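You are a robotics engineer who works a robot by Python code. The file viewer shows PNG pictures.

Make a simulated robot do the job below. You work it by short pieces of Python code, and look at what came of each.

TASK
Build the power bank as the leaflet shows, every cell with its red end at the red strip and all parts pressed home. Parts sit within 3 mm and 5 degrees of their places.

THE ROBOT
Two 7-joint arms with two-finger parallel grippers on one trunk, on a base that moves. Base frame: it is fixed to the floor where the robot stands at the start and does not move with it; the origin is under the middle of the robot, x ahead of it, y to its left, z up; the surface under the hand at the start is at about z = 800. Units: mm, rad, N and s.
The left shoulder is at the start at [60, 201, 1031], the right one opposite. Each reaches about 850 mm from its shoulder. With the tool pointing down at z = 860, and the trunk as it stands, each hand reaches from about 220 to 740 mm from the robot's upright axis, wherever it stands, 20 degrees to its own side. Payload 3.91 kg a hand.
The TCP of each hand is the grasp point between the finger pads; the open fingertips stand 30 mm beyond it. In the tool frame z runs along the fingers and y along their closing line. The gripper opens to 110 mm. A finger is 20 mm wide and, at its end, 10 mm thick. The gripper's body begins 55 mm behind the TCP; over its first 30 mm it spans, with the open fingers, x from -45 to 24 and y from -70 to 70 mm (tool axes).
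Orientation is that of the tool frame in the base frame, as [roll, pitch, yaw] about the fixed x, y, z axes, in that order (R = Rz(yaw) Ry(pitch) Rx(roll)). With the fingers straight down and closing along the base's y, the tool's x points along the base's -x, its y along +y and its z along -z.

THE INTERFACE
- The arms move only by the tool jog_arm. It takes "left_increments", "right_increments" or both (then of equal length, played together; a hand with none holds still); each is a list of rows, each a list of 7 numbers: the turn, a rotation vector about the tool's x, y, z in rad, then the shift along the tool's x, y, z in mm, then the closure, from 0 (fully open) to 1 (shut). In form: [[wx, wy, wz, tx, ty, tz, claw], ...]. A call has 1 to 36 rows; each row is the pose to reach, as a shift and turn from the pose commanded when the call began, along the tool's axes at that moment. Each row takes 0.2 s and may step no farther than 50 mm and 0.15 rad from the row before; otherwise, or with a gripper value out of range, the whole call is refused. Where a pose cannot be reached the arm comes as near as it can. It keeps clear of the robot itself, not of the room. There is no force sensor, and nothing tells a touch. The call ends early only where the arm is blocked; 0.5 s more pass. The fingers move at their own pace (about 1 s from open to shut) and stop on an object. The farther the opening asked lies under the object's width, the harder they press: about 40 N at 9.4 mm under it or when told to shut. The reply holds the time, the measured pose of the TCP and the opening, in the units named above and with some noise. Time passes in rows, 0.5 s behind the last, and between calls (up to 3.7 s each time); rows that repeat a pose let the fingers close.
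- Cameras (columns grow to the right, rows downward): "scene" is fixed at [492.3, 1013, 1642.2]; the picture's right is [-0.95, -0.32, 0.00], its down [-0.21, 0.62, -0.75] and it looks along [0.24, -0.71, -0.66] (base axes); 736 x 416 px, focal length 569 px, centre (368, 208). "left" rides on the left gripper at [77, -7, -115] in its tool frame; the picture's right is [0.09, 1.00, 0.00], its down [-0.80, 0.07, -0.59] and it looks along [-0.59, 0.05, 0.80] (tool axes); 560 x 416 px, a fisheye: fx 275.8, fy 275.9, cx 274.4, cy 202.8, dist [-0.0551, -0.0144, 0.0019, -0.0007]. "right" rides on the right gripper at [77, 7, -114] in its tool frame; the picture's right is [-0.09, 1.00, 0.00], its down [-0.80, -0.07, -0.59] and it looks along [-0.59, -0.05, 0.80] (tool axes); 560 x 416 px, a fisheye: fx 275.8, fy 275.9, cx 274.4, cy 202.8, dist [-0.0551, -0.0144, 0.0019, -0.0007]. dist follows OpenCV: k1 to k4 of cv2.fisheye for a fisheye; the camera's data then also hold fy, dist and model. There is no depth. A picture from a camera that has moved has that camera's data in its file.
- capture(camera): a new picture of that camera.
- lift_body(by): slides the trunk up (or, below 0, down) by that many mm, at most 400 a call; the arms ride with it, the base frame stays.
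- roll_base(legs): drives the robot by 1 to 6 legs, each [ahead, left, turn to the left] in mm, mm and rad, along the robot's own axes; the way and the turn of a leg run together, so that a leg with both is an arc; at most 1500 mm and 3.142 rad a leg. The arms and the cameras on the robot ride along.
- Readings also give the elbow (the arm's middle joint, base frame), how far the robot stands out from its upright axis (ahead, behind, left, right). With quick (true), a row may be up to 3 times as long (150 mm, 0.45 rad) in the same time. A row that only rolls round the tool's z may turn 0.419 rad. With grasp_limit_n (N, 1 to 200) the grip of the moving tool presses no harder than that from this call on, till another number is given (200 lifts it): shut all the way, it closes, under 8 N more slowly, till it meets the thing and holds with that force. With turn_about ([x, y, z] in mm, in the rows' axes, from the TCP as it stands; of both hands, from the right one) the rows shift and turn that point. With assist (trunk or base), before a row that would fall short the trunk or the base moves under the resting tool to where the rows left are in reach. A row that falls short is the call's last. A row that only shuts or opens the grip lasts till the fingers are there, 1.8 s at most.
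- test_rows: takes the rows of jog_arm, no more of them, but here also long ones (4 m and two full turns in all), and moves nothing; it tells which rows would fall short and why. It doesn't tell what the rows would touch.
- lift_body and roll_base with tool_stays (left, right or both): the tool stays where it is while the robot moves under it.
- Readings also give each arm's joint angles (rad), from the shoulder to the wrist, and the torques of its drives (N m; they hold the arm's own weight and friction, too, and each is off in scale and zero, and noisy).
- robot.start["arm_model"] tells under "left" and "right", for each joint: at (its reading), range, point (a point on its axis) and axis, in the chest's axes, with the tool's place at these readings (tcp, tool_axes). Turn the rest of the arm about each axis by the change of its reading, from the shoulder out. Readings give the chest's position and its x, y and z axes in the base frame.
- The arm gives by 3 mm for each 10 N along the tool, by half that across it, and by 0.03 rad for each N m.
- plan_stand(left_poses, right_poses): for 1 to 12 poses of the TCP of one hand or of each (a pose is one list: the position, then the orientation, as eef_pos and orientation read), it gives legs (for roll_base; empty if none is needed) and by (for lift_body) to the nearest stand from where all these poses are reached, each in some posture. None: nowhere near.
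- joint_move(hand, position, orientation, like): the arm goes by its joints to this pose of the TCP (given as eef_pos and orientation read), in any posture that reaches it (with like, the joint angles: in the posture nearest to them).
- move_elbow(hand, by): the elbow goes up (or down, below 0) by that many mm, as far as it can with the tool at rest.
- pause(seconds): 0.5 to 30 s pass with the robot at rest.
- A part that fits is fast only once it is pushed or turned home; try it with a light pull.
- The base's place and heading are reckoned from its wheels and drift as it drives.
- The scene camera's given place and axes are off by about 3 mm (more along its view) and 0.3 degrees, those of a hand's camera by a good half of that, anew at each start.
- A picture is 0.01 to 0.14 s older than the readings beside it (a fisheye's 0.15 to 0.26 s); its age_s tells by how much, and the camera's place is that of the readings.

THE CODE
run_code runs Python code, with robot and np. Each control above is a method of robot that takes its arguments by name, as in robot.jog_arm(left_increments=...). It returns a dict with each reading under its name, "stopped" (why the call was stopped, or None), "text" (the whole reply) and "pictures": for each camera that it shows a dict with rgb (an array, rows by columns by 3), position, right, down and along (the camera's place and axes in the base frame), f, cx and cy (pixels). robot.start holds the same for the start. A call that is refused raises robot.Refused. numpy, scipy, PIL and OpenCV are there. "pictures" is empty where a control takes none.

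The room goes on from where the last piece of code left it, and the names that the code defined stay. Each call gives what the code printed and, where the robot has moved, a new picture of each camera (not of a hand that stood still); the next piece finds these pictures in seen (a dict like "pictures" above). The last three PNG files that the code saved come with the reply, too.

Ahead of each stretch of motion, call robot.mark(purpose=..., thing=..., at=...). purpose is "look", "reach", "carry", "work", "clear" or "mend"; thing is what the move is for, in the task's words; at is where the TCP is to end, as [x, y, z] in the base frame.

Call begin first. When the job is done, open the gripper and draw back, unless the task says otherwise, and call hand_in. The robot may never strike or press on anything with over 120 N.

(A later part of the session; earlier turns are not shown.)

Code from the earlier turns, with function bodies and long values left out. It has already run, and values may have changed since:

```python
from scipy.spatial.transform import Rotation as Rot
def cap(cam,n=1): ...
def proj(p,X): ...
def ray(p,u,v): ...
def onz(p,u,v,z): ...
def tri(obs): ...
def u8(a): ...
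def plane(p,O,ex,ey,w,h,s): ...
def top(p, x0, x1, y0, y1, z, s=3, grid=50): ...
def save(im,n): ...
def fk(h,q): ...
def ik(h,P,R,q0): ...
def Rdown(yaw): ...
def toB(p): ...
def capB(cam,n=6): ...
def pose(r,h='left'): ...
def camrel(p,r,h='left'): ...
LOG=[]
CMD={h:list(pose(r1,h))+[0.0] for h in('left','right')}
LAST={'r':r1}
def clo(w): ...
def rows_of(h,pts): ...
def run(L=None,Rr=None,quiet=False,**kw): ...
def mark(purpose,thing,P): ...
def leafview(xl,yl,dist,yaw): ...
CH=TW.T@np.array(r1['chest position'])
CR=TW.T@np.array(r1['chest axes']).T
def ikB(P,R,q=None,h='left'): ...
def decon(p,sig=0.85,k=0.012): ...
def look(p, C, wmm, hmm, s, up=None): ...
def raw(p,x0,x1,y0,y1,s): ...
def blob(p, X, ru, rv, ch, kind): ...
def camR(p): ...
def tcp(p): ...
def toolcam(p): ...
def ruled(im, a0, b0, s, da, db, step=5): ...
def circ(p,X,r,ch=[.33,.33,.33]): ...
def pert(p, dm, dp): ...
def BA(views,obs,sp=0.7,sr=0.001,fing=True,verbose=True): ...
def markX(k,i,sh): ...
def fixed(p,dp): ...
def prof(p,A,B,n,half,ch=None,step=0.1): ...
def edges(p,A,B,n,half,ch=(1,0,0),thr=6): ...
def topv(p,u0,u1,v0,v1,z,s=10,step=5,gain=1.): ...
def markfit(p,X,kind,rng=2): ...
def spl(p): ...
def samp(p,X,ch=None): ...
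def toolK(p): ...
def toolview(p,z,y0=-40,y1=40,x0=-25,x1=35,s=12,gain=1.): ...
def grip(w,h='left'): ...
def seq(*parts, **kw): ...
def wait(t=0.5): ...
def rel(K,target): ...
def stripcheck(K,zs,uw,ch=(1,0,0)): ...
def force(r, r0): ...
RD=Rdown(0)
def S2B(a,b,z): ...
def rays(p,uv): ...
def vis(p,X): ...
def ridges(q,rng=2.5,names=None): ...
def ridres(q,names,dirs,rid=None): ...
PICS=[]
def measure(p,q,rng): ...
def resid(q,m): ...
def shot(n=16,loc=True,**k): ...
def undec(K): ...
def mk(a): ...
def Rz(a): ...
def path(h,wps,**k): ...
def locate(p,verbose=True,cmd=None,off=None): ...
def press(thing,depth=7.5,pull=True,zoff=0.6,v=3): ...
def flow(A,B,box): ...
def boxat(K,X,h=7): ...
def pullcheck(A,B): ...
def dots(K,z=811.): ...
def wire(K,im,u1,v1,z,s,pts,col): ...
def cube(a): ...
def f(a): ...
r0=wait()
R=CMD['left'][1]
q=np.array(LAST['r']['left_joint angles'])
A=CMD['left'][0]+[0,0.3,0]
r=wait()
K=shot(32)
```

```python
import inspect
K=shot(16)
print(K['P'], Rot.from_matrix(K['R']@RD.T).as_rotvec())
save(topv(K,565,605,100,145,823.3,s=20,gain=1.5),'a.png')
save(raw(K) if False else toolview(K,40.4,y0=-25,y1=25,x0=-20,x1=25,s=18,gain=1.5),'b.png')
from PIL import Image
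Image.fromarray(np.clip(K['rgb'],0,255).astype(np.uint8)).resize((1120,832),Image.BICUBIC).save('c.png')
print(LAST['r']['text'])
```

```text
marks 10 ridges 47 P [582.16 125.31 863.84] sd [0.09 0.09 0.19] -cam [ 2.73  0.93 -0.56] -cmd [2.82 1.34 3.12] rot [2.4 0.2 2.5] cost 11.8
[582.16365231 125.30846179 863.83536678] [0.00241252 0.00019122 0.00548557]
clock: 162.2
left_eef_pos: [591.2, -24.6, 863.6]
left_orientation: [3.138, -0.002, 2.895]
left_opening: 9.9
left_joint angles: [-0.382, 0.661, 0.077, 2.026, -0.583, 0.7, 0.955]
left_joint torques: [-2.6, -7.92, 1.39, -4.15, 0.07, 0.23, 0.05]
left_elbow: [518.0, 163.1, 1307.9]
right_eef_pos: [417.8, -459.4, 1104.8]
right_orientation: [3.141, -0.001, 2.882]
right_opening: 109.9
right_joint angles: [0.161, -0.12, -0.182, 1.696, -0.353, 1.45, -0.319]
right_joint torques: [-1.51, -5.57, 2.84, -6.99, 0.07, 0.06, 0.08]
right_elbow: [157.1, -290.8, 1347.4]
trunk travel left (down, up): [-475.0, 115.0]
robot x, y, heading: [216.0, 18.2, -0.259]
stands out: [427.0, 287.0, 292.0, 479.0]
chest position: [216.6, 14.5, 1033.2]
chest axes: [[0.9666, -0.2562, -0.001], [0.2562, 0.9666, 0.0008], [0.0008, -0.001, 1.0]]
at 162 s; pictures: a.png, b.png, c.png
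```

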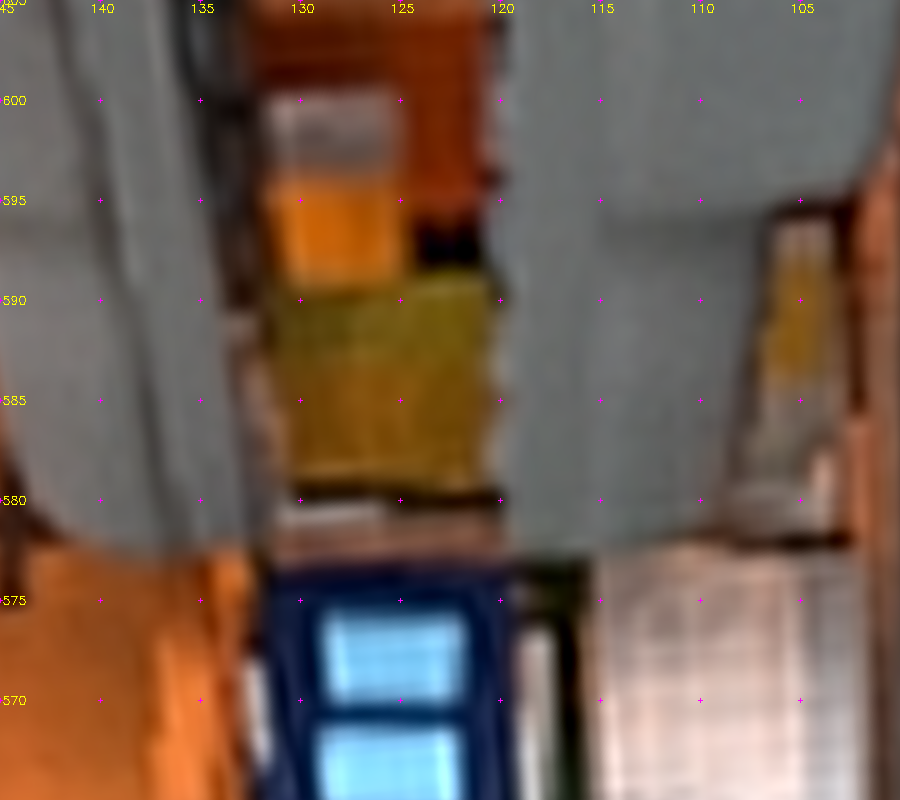

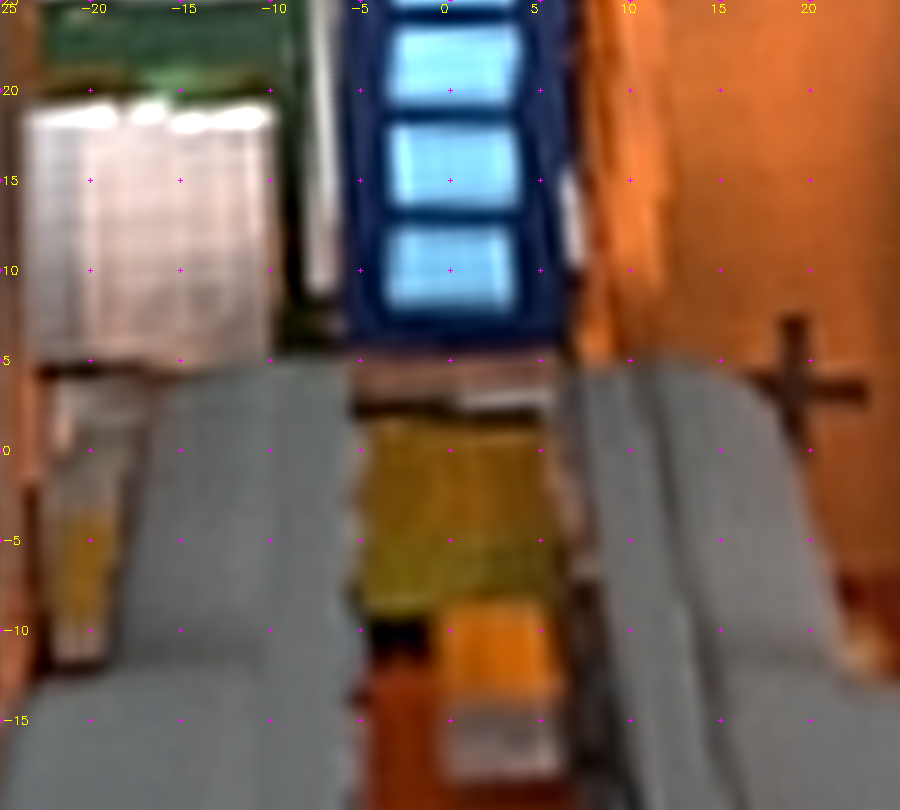

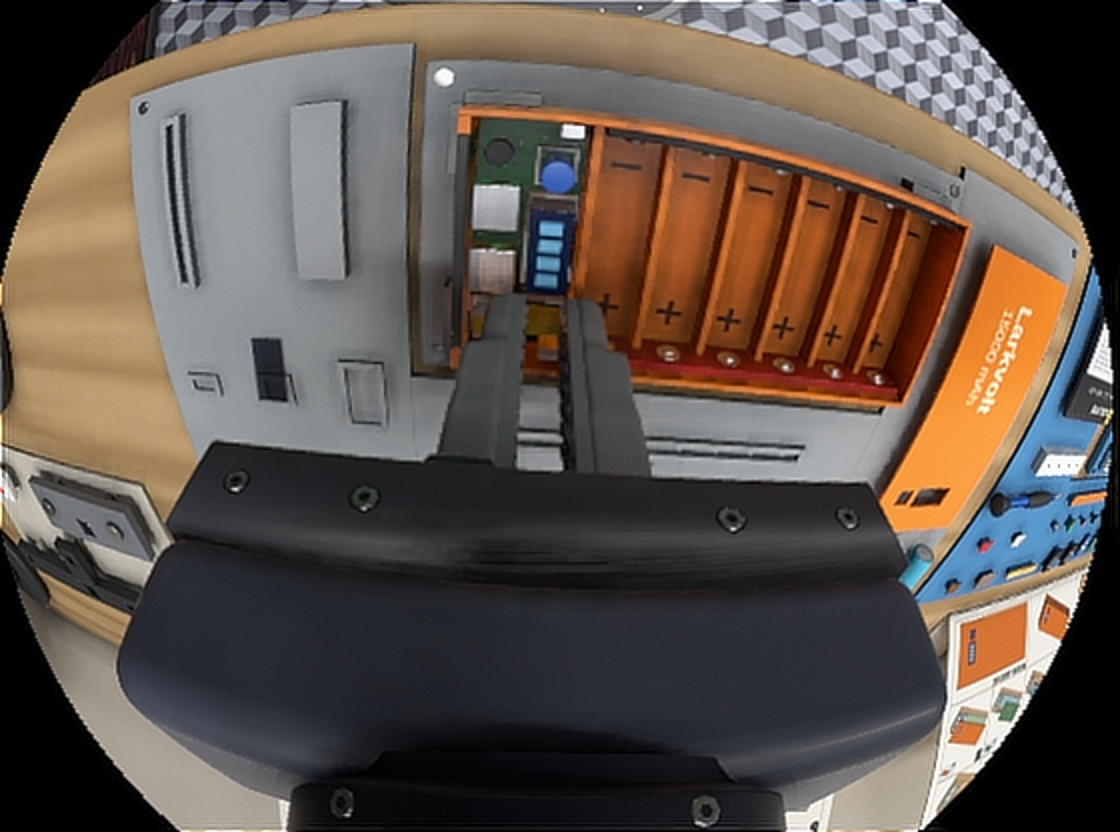

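```python
A=CMD['left'][0].copy()
B=A+[-0.8,-0.7,0.9]
mark('carry','fuse',[581.6,124.7,860.7])
seq([dict(P=B,v=0.6)],quiet=True)
r=wait();print('F',force(r,r0))
K=shot(16)
save(topv(K,565,605,100,145,823.3,s=20,gain=1.5),'a.png')
```

```text
t 164.0 meas [577.8 124.  865.1] open 9.9 tq [-3.04, -8.37, 1.71, -4.74, 0.05, 0.13, 0.07]
F [-0.1  0.4  3.5]
marks 10 ridges 46 P [581.13 124.61 863.97] sd [0.09 0.09 0.2 ] -cam [2.33 2.02 0.53] -cmd [2.59 1.34 2.35] rot [2.3 2.1 1.7] cost 10.2
at 164 s; pictures: scene, a.png
```

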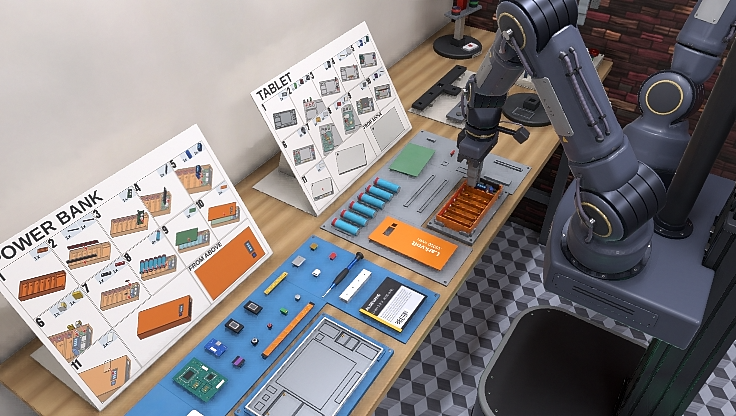

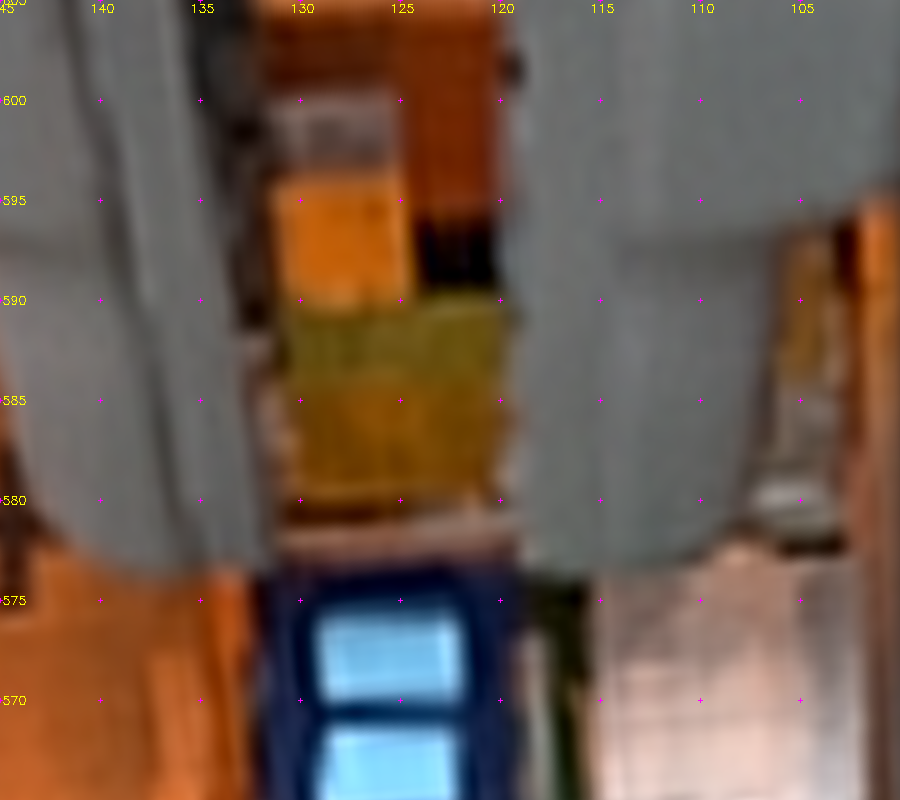

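```python
for i,k in enumerate(PICS):
    if i>=len(PICS)-32: print(i,np.round(k['P'],2),np.round(Rot.from_matrix(k['R']@RD.T).as_rotvec(),3))
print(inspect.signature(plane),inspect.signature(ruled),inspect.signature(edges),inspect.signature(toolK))
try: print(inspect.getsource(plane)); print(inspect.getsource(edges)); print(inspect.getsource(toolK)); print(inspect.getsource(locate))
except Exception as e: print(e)
```

```text
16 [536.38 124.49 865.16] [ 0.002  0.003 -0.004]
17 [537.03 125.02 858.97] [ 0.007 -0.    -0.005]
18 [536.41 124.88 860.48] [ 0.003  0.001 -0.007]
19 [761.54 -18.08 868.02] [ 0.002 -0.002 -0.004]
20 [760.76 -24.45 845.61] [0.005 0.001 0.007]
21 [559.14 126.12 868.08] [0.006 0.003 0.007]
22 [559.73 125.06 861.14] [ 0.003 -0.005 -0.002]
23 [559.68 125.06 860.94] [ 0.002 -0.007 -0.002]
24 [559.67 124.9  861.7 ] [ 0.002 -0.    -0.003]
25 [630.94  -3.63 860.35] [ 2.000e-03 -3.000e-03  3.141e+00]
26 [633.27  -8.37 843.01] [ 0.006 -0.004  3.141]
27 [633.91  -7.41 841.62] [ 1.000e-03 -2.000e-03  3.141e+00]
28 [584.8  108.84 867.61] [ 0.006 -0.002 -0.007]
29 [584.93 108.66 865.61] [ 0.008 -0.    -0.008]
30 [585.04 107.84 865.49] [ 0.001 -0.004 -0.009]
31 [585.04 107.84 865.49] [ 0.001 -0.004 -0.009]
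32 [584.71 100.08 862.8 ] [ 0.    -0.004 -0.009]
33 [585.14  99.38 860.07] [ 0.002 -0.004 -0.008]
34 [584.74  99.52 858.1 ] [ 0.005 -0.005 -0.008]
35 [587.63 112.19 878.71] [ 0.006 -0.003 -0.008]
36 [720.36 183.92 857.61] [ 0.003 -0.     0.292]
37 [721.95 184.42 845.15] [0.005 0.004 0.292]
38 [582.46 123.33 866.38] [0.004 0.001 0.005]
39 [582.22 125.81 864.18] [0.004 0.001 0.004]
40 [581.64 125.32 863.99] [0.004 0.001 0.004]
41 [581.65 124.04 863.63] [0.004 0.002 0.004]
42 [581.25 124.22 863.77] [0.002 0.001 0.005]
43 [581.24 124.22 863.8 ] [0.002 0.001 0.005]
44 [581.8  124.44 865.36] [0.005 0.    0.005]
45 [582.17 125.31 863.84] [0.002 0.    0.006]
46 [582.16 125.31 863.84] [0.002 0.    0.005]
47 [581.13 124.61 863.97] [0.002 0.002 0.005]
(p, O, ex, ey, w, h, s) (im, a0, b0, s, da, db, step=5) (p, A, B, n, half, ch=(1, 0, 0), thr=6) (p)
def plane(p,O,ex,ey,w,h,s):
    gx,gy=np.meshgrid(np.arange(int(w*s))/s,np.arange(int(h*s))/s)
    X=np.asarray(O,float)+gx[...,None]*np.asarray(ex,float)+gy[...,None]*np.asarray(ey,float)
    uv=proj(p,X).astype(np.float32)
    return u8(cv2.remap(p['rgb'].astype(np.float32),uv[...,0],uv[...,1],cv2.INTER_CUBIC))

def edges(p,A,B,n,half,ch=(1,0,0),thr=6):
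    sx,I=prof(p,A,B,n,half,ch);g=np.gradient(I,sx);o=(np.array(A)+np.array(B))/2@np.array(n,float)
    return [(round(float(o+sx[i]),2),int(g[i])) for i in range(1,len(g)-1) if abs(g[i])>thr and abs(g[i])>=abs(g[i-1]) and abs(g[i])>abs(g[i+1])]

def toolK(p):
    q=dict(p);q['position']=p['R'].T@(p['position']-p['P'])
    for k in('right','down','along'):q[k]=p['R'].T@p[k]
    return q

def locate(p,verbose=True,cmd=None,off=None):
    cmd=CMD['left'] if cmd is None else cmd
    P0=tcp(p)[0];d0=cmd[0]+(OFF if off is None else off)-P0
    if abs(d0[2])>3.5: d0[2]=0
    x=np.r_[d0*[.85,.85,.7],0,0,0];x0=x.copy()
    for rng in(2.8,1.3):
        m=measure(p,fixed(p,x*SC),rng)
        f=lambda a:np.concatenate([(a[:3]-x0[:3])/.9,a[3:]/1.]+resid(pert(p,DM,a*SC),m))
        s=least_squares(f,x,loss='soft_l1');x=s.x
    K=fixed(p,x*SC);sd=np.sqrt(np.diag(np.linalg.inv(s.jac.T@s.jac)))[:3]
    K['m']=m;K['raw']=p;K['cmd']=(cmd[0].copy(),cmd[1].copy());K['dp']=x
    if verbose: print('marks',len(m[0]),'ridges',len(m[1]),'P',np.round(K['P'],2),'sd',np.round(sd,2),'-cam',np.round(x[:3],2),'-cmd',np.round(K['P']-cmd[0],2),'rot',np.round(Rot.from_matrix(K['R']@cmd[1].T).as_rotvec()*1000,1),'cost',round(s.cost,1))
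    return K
at 164 s; pictures: none, as the robot has not moved
```

```python
from PIL import ImageDraw
def tile(ims,cols):
    ims=[np.asarray(i) for i in ims];h=max(i.shape[0] for i in ims);w=max(i.shape[1] for i in ims)
    rows=(len(ims)+cols-1)//cols;out=np.zeros((rows*(h+4),cols*(w+4),3),np.uint8)
    for n,i in enumerate(ims): out[(n//cols)*(h+4):(n//cols)*(h+4)+i.shape[0],(n%cols)*(w+4):(n%cols)*(w+4)+i.shape[1]]=i[...,:3]
    return out
save(tile([topv(PICS[i],574,592,114,136,823.3,s=20,gain=1.6) for i in (16,17,18,21,22,28,30,33,35)],3),'a.png')
save(tile([topv(PICS[i],574,592,114,136,823.3,s=20,gain=1.6) for i in (38,39,40,41,42,44,45,46,47)],3),'b.png')
```

```text
at 164 s; pictures: a.png, b.png
```

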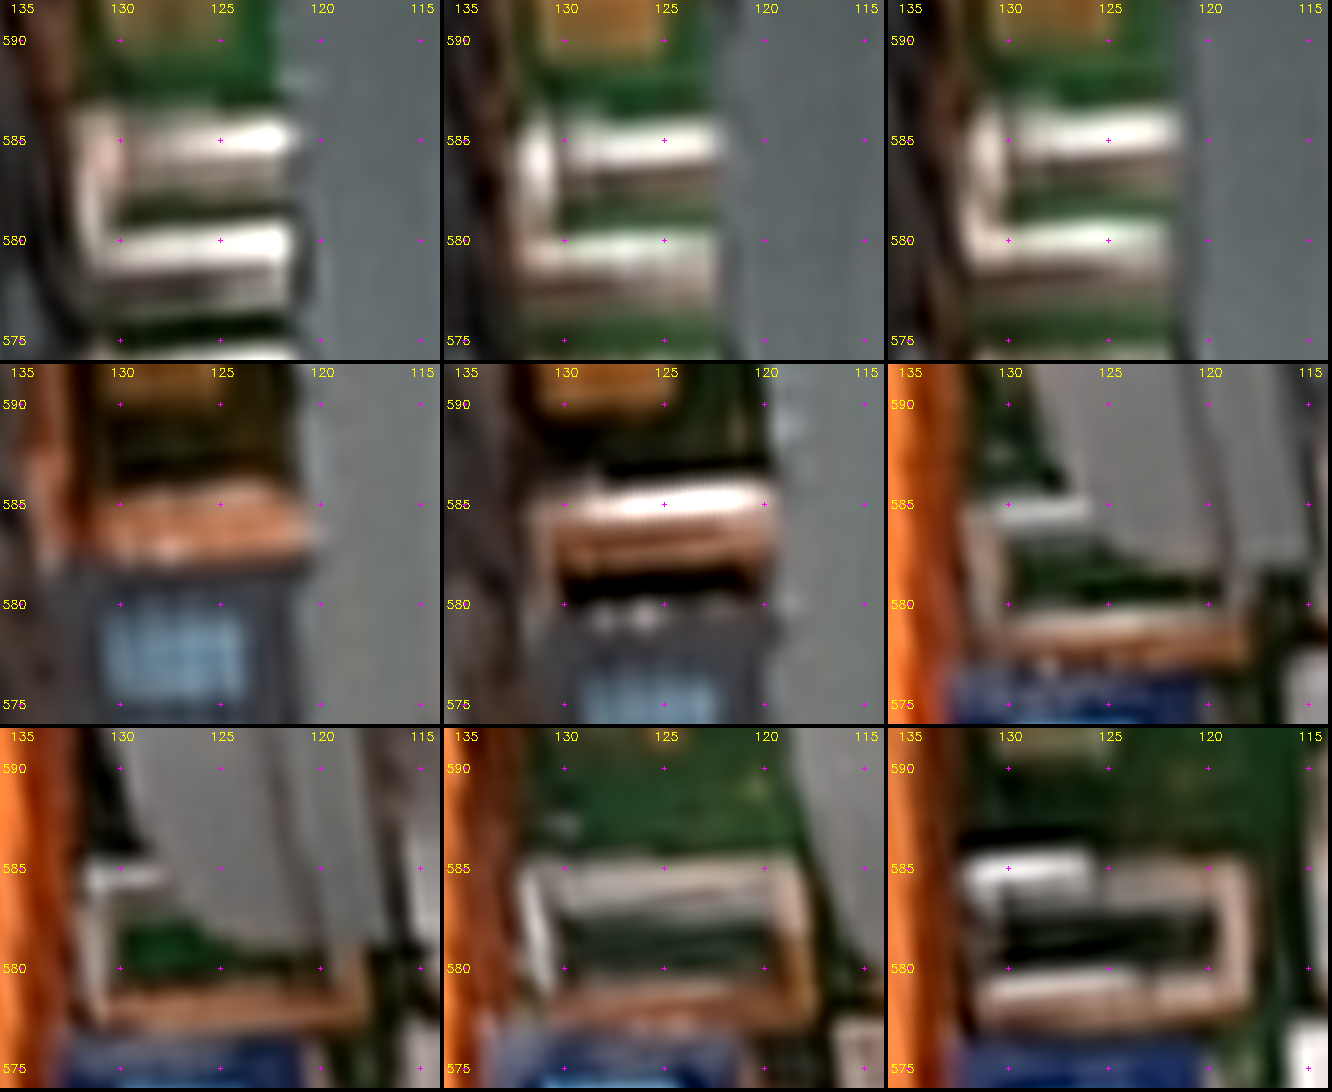

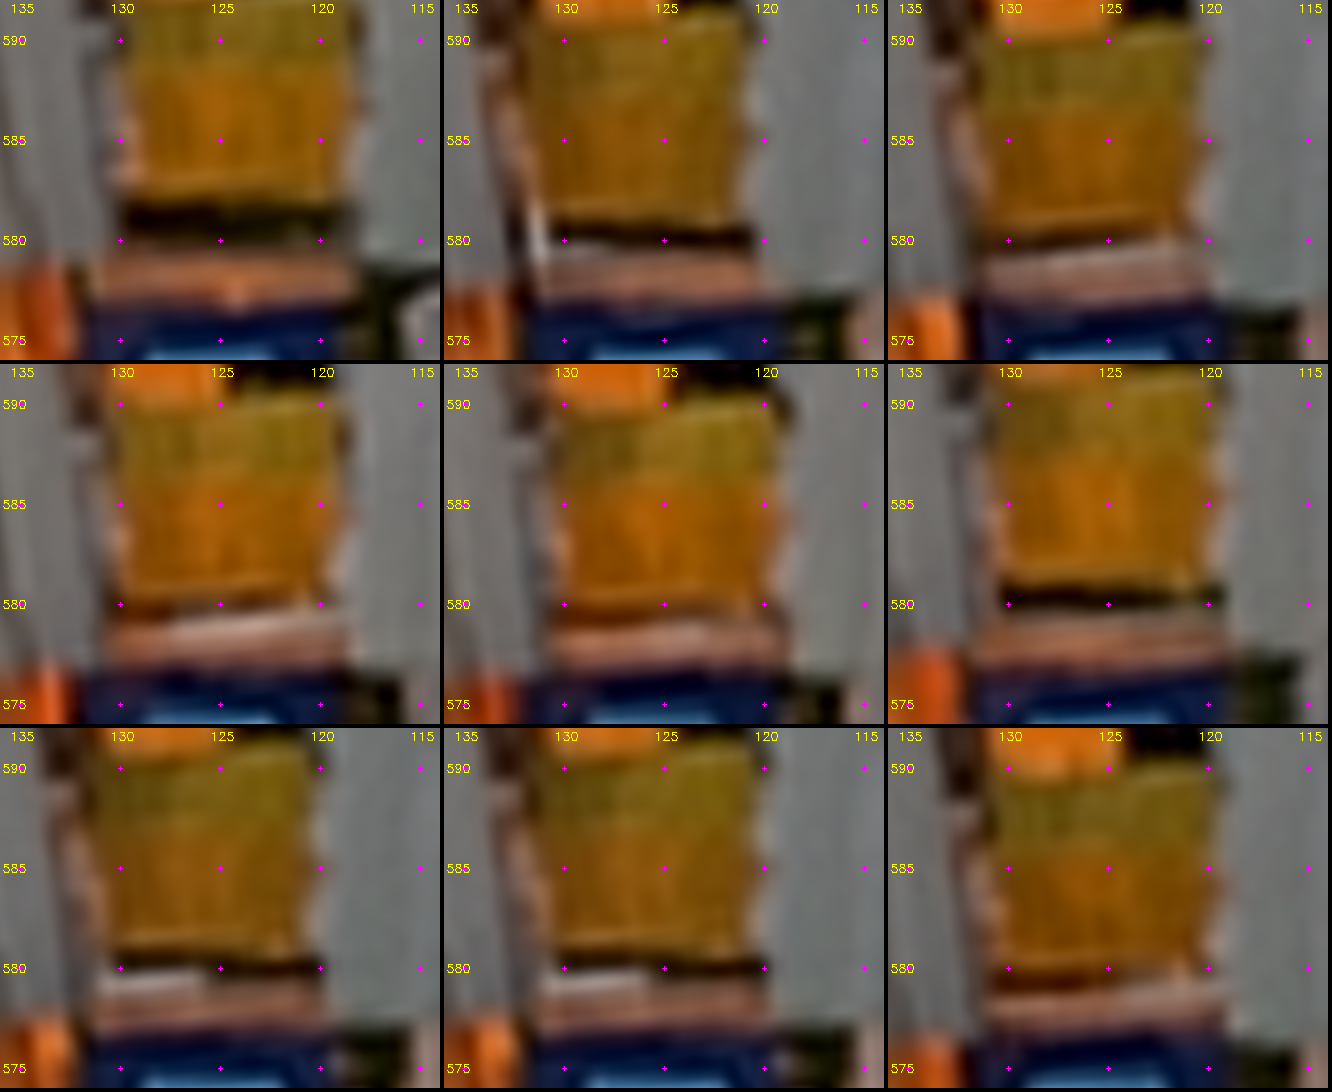

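```python
B=np.array([579.0,123.5,861.1])
seq([dict(P=B,v=0.3)],quiet=True)
r=wait();print('F',force(r,r0))
K=shot(16);print('tip',np.round(K['P']+K['R']@[0,0,40.4],2))
save(topv(K,565,605,100,145,823.3,s=20,gain=1.5),'a.png')
```

```text
t 165.3 meas [577.4 123.7 864.3] open 9.9 tq [-3.01, -8.53, 1.56, -4.73, 0.02, 0.14, 0.06]
F [-0.2  0.2  3.5]
marks 10 ridges 47 P [581.69 124.55 863.93] sd [0.09 0.09 0.19] -cam [2.62 0.69 1.49] -cmd [2.69 1.05 2.83] rot [2.6 1.  2.2] cost 11.2
tip [581.65 124.66 823.53]
at 165 s; pictures: scene, a.png
```

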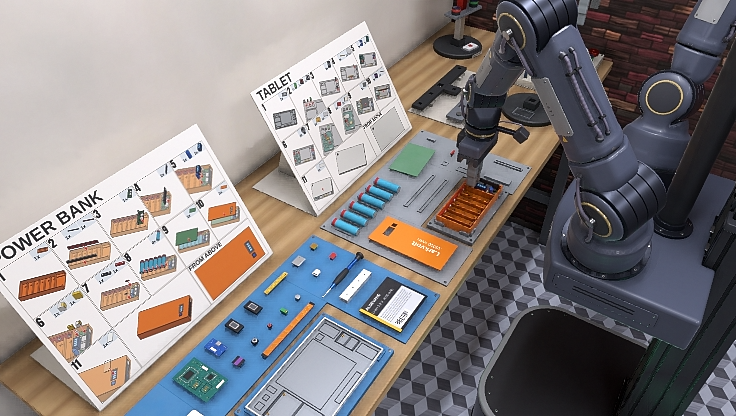

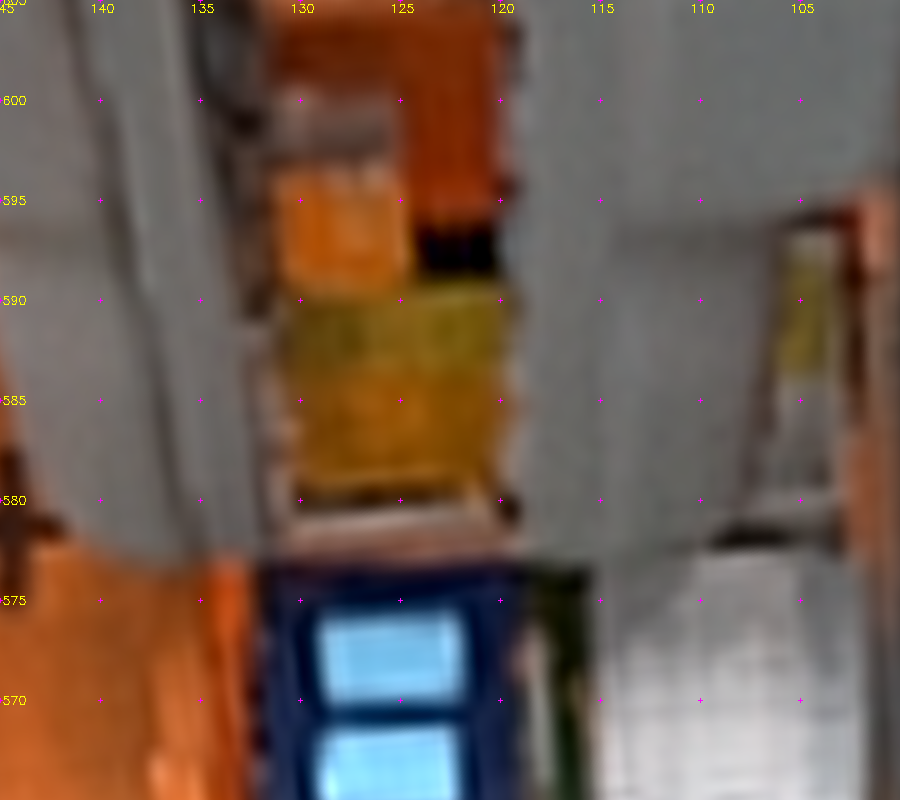

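```python
B=np.array([578.95,123.9,860.3])
seq([dict(P=B,v=0.3)],quiet=True)
r=wait();print('F',force(r,r0))
K=shot(16);print('tip',np.round(K['P']+K['R']@[0,0,40.4],2))
save(topv(K,565,605,100,145,823.3,s=20,gain=1.5),'a.png')
```

```text
t 166.9 meas [577.4 123.3 864.1] open 9.9 tq [-2.44, -7.86, 1.05, -4.12, -0.07, 0.32, 0.07]
F [-0.2 -0.9  5.7]
marks 10 ridges 46 P [581.68 124.11 863.72] sd [0.09 0.09 0.19] -cam [2.56 0.71 1.55] -cmd [2.73 0.21 3.42] rot [2.1 0.4 2.1] cost 13.3
tip [581.67 124.19 823.32]
at 167 s; pictures: scene, a.png
```

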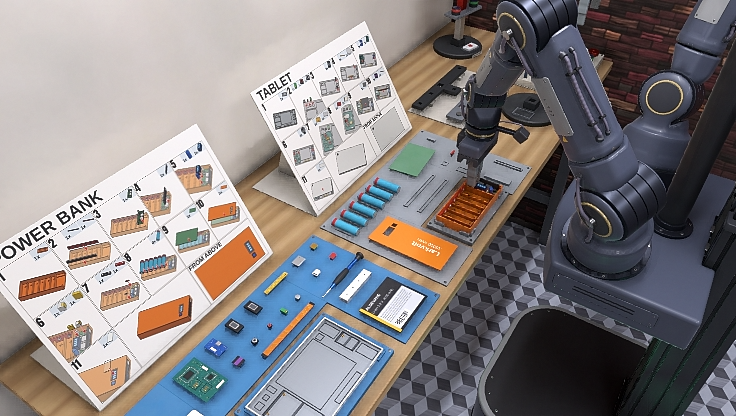

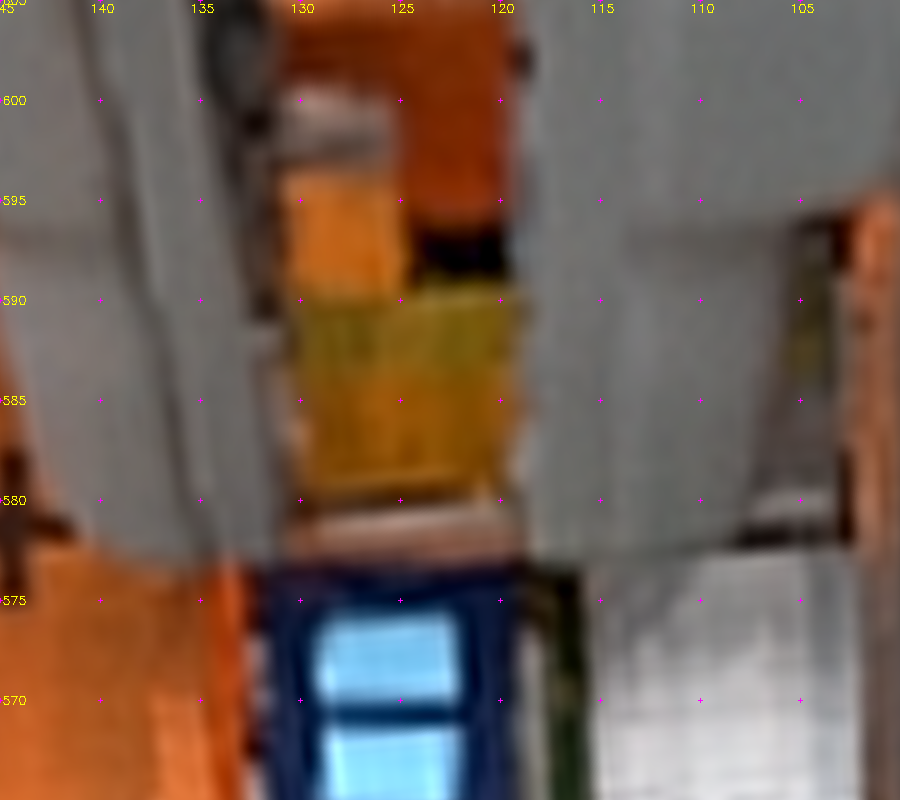

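```python
A=CMD['left'][0].copy();R=CMD['left'][1]
pts=[(A+[0,0.15*i,0],R,1.0) for i in range(1,7)]
run(pts,quiet=True)
r=wait();print('F',force(r,r0))
K=shot(16);print('tip',np.round(K['P']+K['R']@[0,0,40.4],2))
save(topv(K,565,605,100,145,823.3,s=20,gain=1.5),'a.png')
```

```text
t 168.7 meas [577.3 123.4 864.2] open 9.9 tq [-2.0, -7.8, 0.46, -3.79, -0.21, 0.67, 0.04]
F [ 0.  -2.8  5.6]
marks 10 ridges 46 P [581.6  124.31 863.62] sd [0.09 0.09 0.19] -cam [ 2.73  0.38 -0.56] -cmd [ 2.65 -0.49  3.32] rot [0.3 0.  2.8] cost 13.7
tip [581.6  124.32 823.22]
at 169 s; pictures: scene, a.png
```

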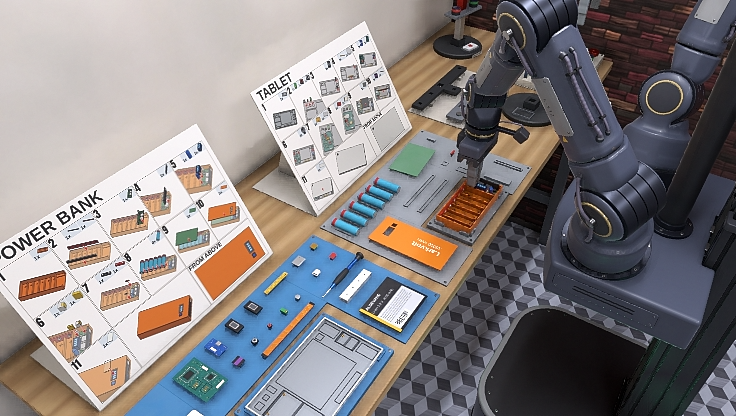

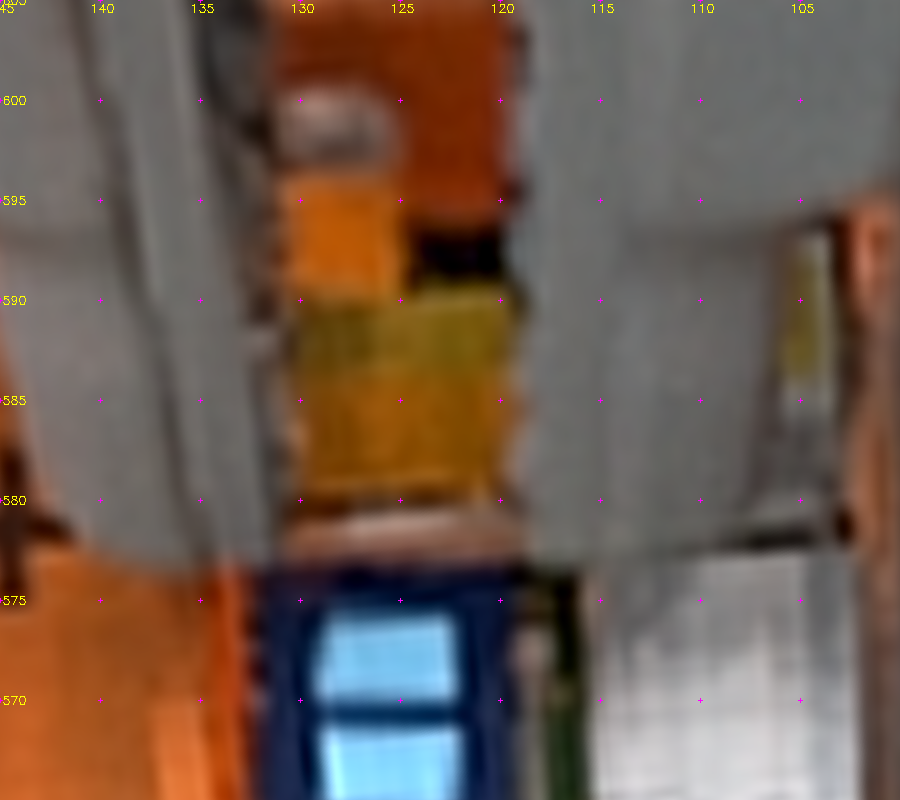

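```python
A=CMD['left'][0].copy();R=CMD['left'][1]
pts=[(A+[0,0.16*i,0.05*i],R,1.0) for i in range(1,7)]
run(pts,quiet=True)
r=wait();print('F',force(r,r0))
K=shot(16);print('tip',np.round(K['P']+K['R']@[0,0,40.4],2))
save(topv(K,565,605,100,145,823.3,s=20,gain=1.5),'a.png')
```

```text
t 170.5 meas [577.3 123.6 864.2] open 9.9 tq [-1.26, -8.06, -0.38, -3.49, -0.47, 1.09, 0.02]
F [-0.2 -5.4  5.2]
marks 10 ridges 46 P [581.63 124.57 863.68] sd [0.09 0.09 0.19] -cam [1.99 1.06 0.92] -cmd [ 2.68 -1.19  3.08] rot [-3.8 -1.3  3.1] cost 13.4
tip [581.68 124.42 823.28]
at 171 s; pictures: scene, a.png
```

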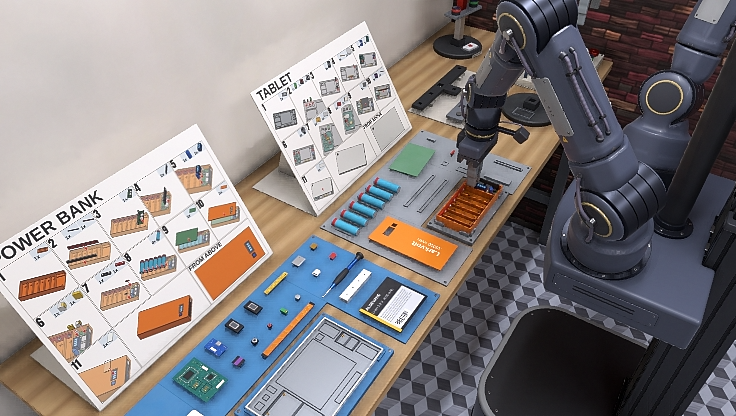

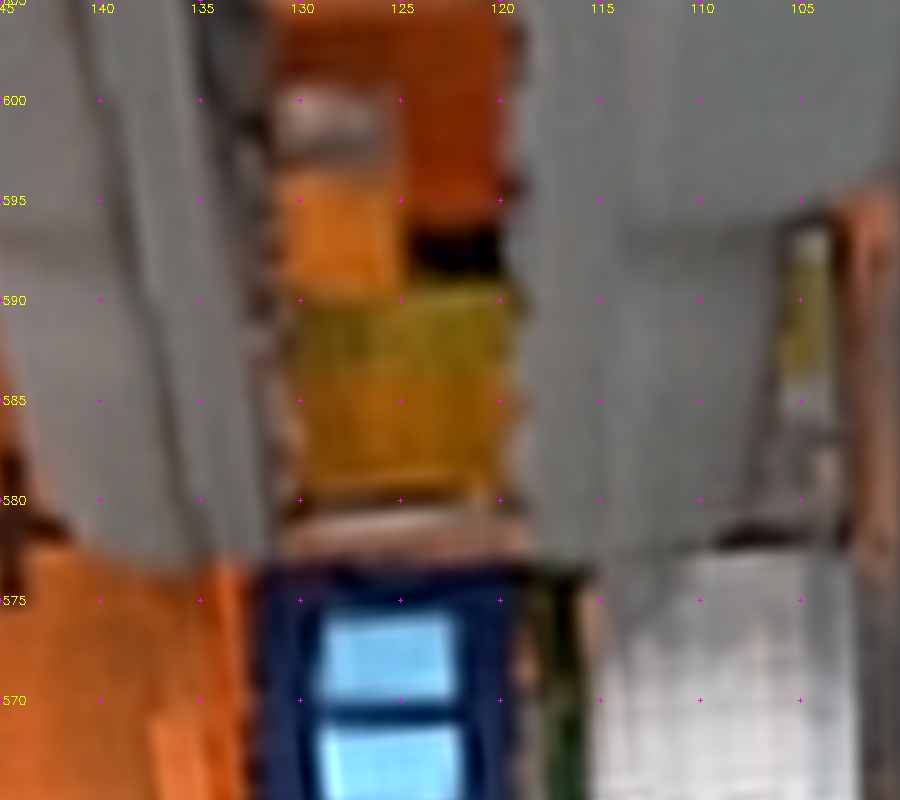

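```python
A=CMD['left'][0].copy();R=CMD['left'][1]
pts=[(np.array([A[0]-0.14*i,max(123.7,A[1]-0.7*i),860.2]),R,1.0) for i in range(1,7)]
run(pts,quiet=True)
r=wait();print('F',force(r,r0))
K=shot(16);print('tip',np.round(K['P']+K['R']@[0,0,40.4],2))
save(topv(K,565,605,100,145,823.3,s=20,gain=1.5),'a.png')
```

```text
t 172.3 meas [577.1 123.3 864.1] open 9.9 tq [-2.48, -7.85, 0.99, -4.22, -0.1, 0.28, 0.07]
F [-0.5 -0.8  5.9]
marks 10 ridges 47 P [581.35 124.11 863.59] sd [0.09 0.09 0.19] -cam [1.93 0.47 0.05] -cmd [3.24 0.41 3.39] rot [2.9 0.9 2. ] cost 12.4
tip [581.32 124.23 823.19]
at 172 s; pictures: scene, a.png
```

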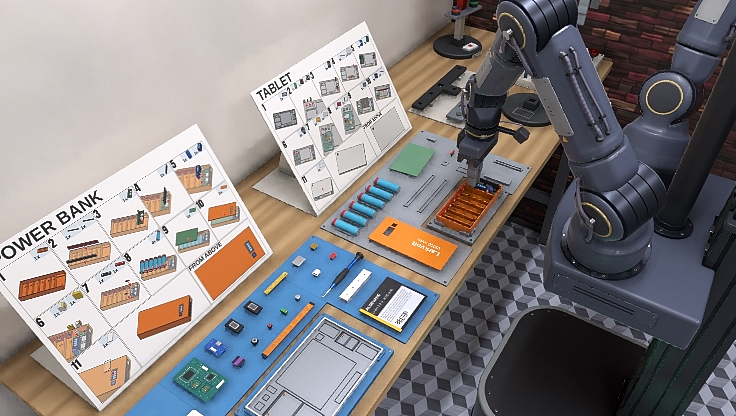

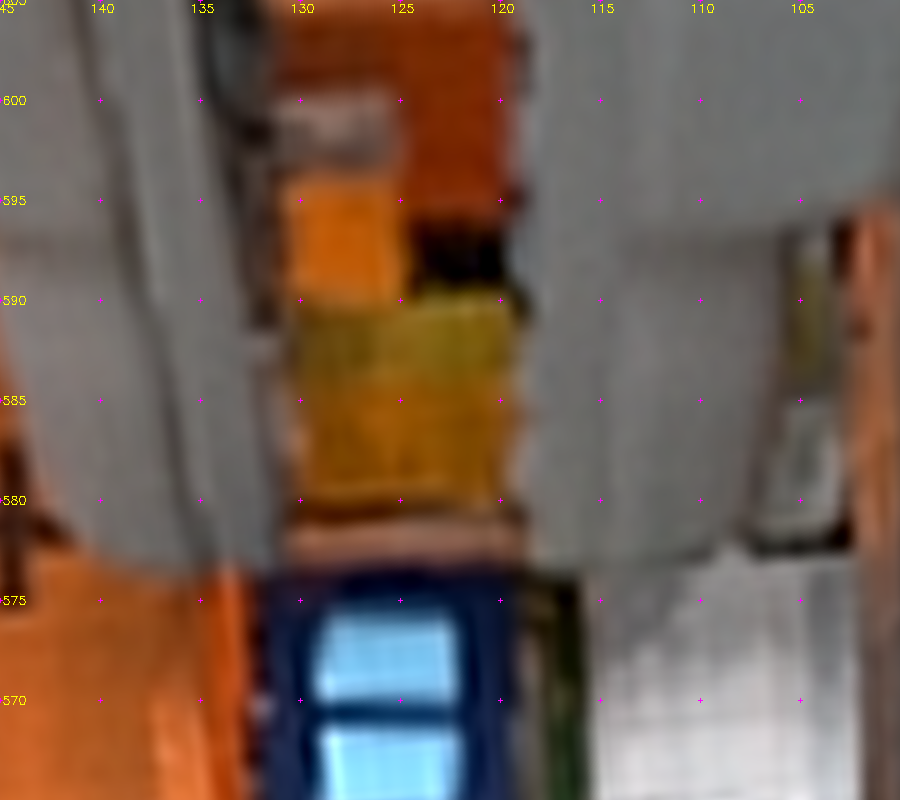

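```python
mark('work','fuse',[581.5,124.3,860.7])
B=np.array([578.6,123.2,857.0])
seq([dict(P=B,v=1.2)],quiet=True)
r=wait();print('F',force(r,r0))
K=shot(16);print('tip',np.round(K['P']+K['R']@[0,0,40.4],2))
save(topv(K,565,605,100,145,823.3,s=20,gain=1.5),'a.png')
```

```text
t 173.9 meas [578.6 122.5 863.1] open 9.9 tq [-2.06, -5.59, 0.81, -3.14, 0.01, -0.07, 0.07]
F [-0.7  0.9 13.6]
marks 11 ridges 47 P [581.79 123.59 863.25] sd [0.09 0.09 0.19] -cam [1.67 0.67 0.49] -cmd [3.19 0.39 6.25] rot [6.1 0.9 1.5] cost 14.4
tip [581.75 123.84 822.85]
at 174 s; pictures: scene, a.png
```

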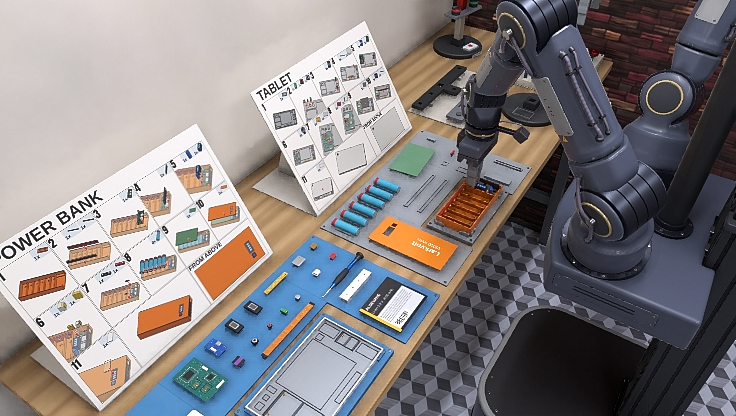

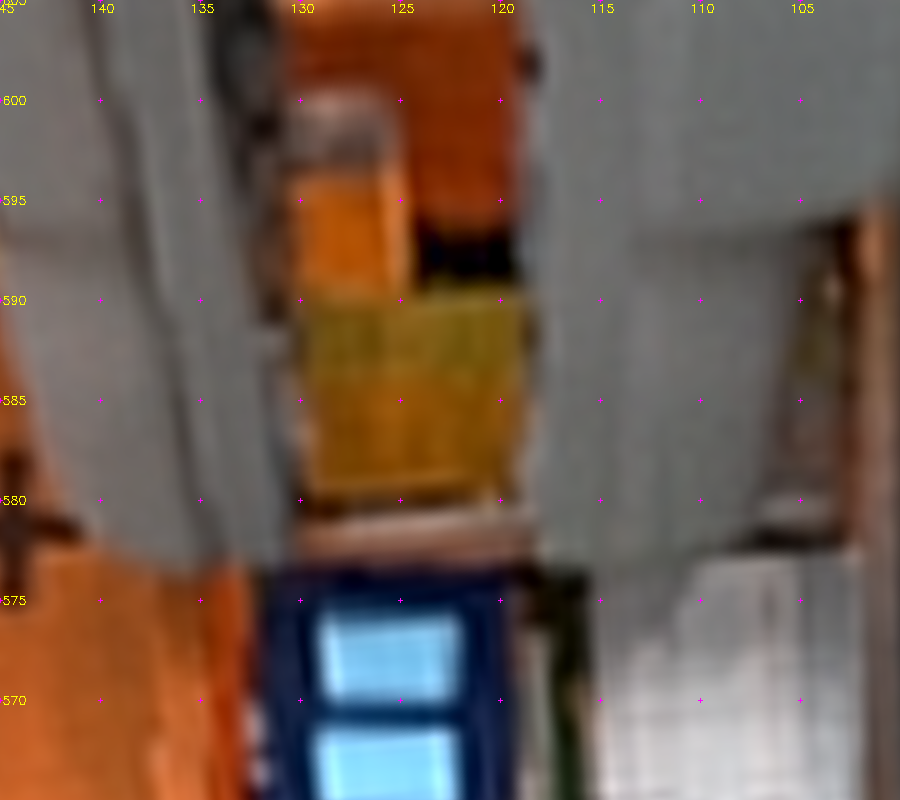

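```python
ids=(24,28,34,35,38,46,len(PICS)-1)
for z in (833.5,835.7):
    save(tile([topv(PICS[i],542,580,114,136,z,s=12,gain=1.3) for i in ids],4),'a.png' if z<834 else 'b.png')
save(tile([topv(PICS[i],540,590,114,136,823.3,s=14,gain=1.3) for i in (14,15,16,17,18)],5),'c.png')
for i in range(0,16): print(i,np.round(PICS[i]['P'],1),np.round(Rot.from_matrix(PICS[i]['R']@RD.T).as_rotvec(),2))
```

```text
0 [553.3  13.2 840.2] [0.   0.   0.03]
1 [559.2 108.9 874.4] [0. 0. 0.]
2 [559.7 109.3 860.9] [ 0.    0.01 -0.  ]
3 [559.2 108.9 852.6] [ 0. -0. -0.]
4 [559.3 109.  852.6] [ 0. -0. -0.]
5 [559.1 106.2 877.3] [ 0.  0. -0.]
6 [548.8 -17.4 861.7] [ 0. -0. -0.]
7 [559.3 100.1 878.5] [ 0.  0. -0.]
8 [558.5  99.8 874.1] [ 0. -0. -0.]
9 [558.5 100.6 859.9] [ 0. -0. -0.]
10 [555.9  99.7 858.5] [ 0. -0. -0.]
11 [559.1  99.8 859. ] [ 0. -0. -0.]
12 [669.4 285.7 856.7] [-0.  0. -0.]
13 [536.3 125.8 866.9] [ 0.  0. -0.]
14 [537.1 124.7 863.4] [ 0.  0. -0.]
15 [536.9 124.6 863.3] [ 0.01 -0.   -0.  ]
at 174 s; pictures: a.png, b.png, c.png
```

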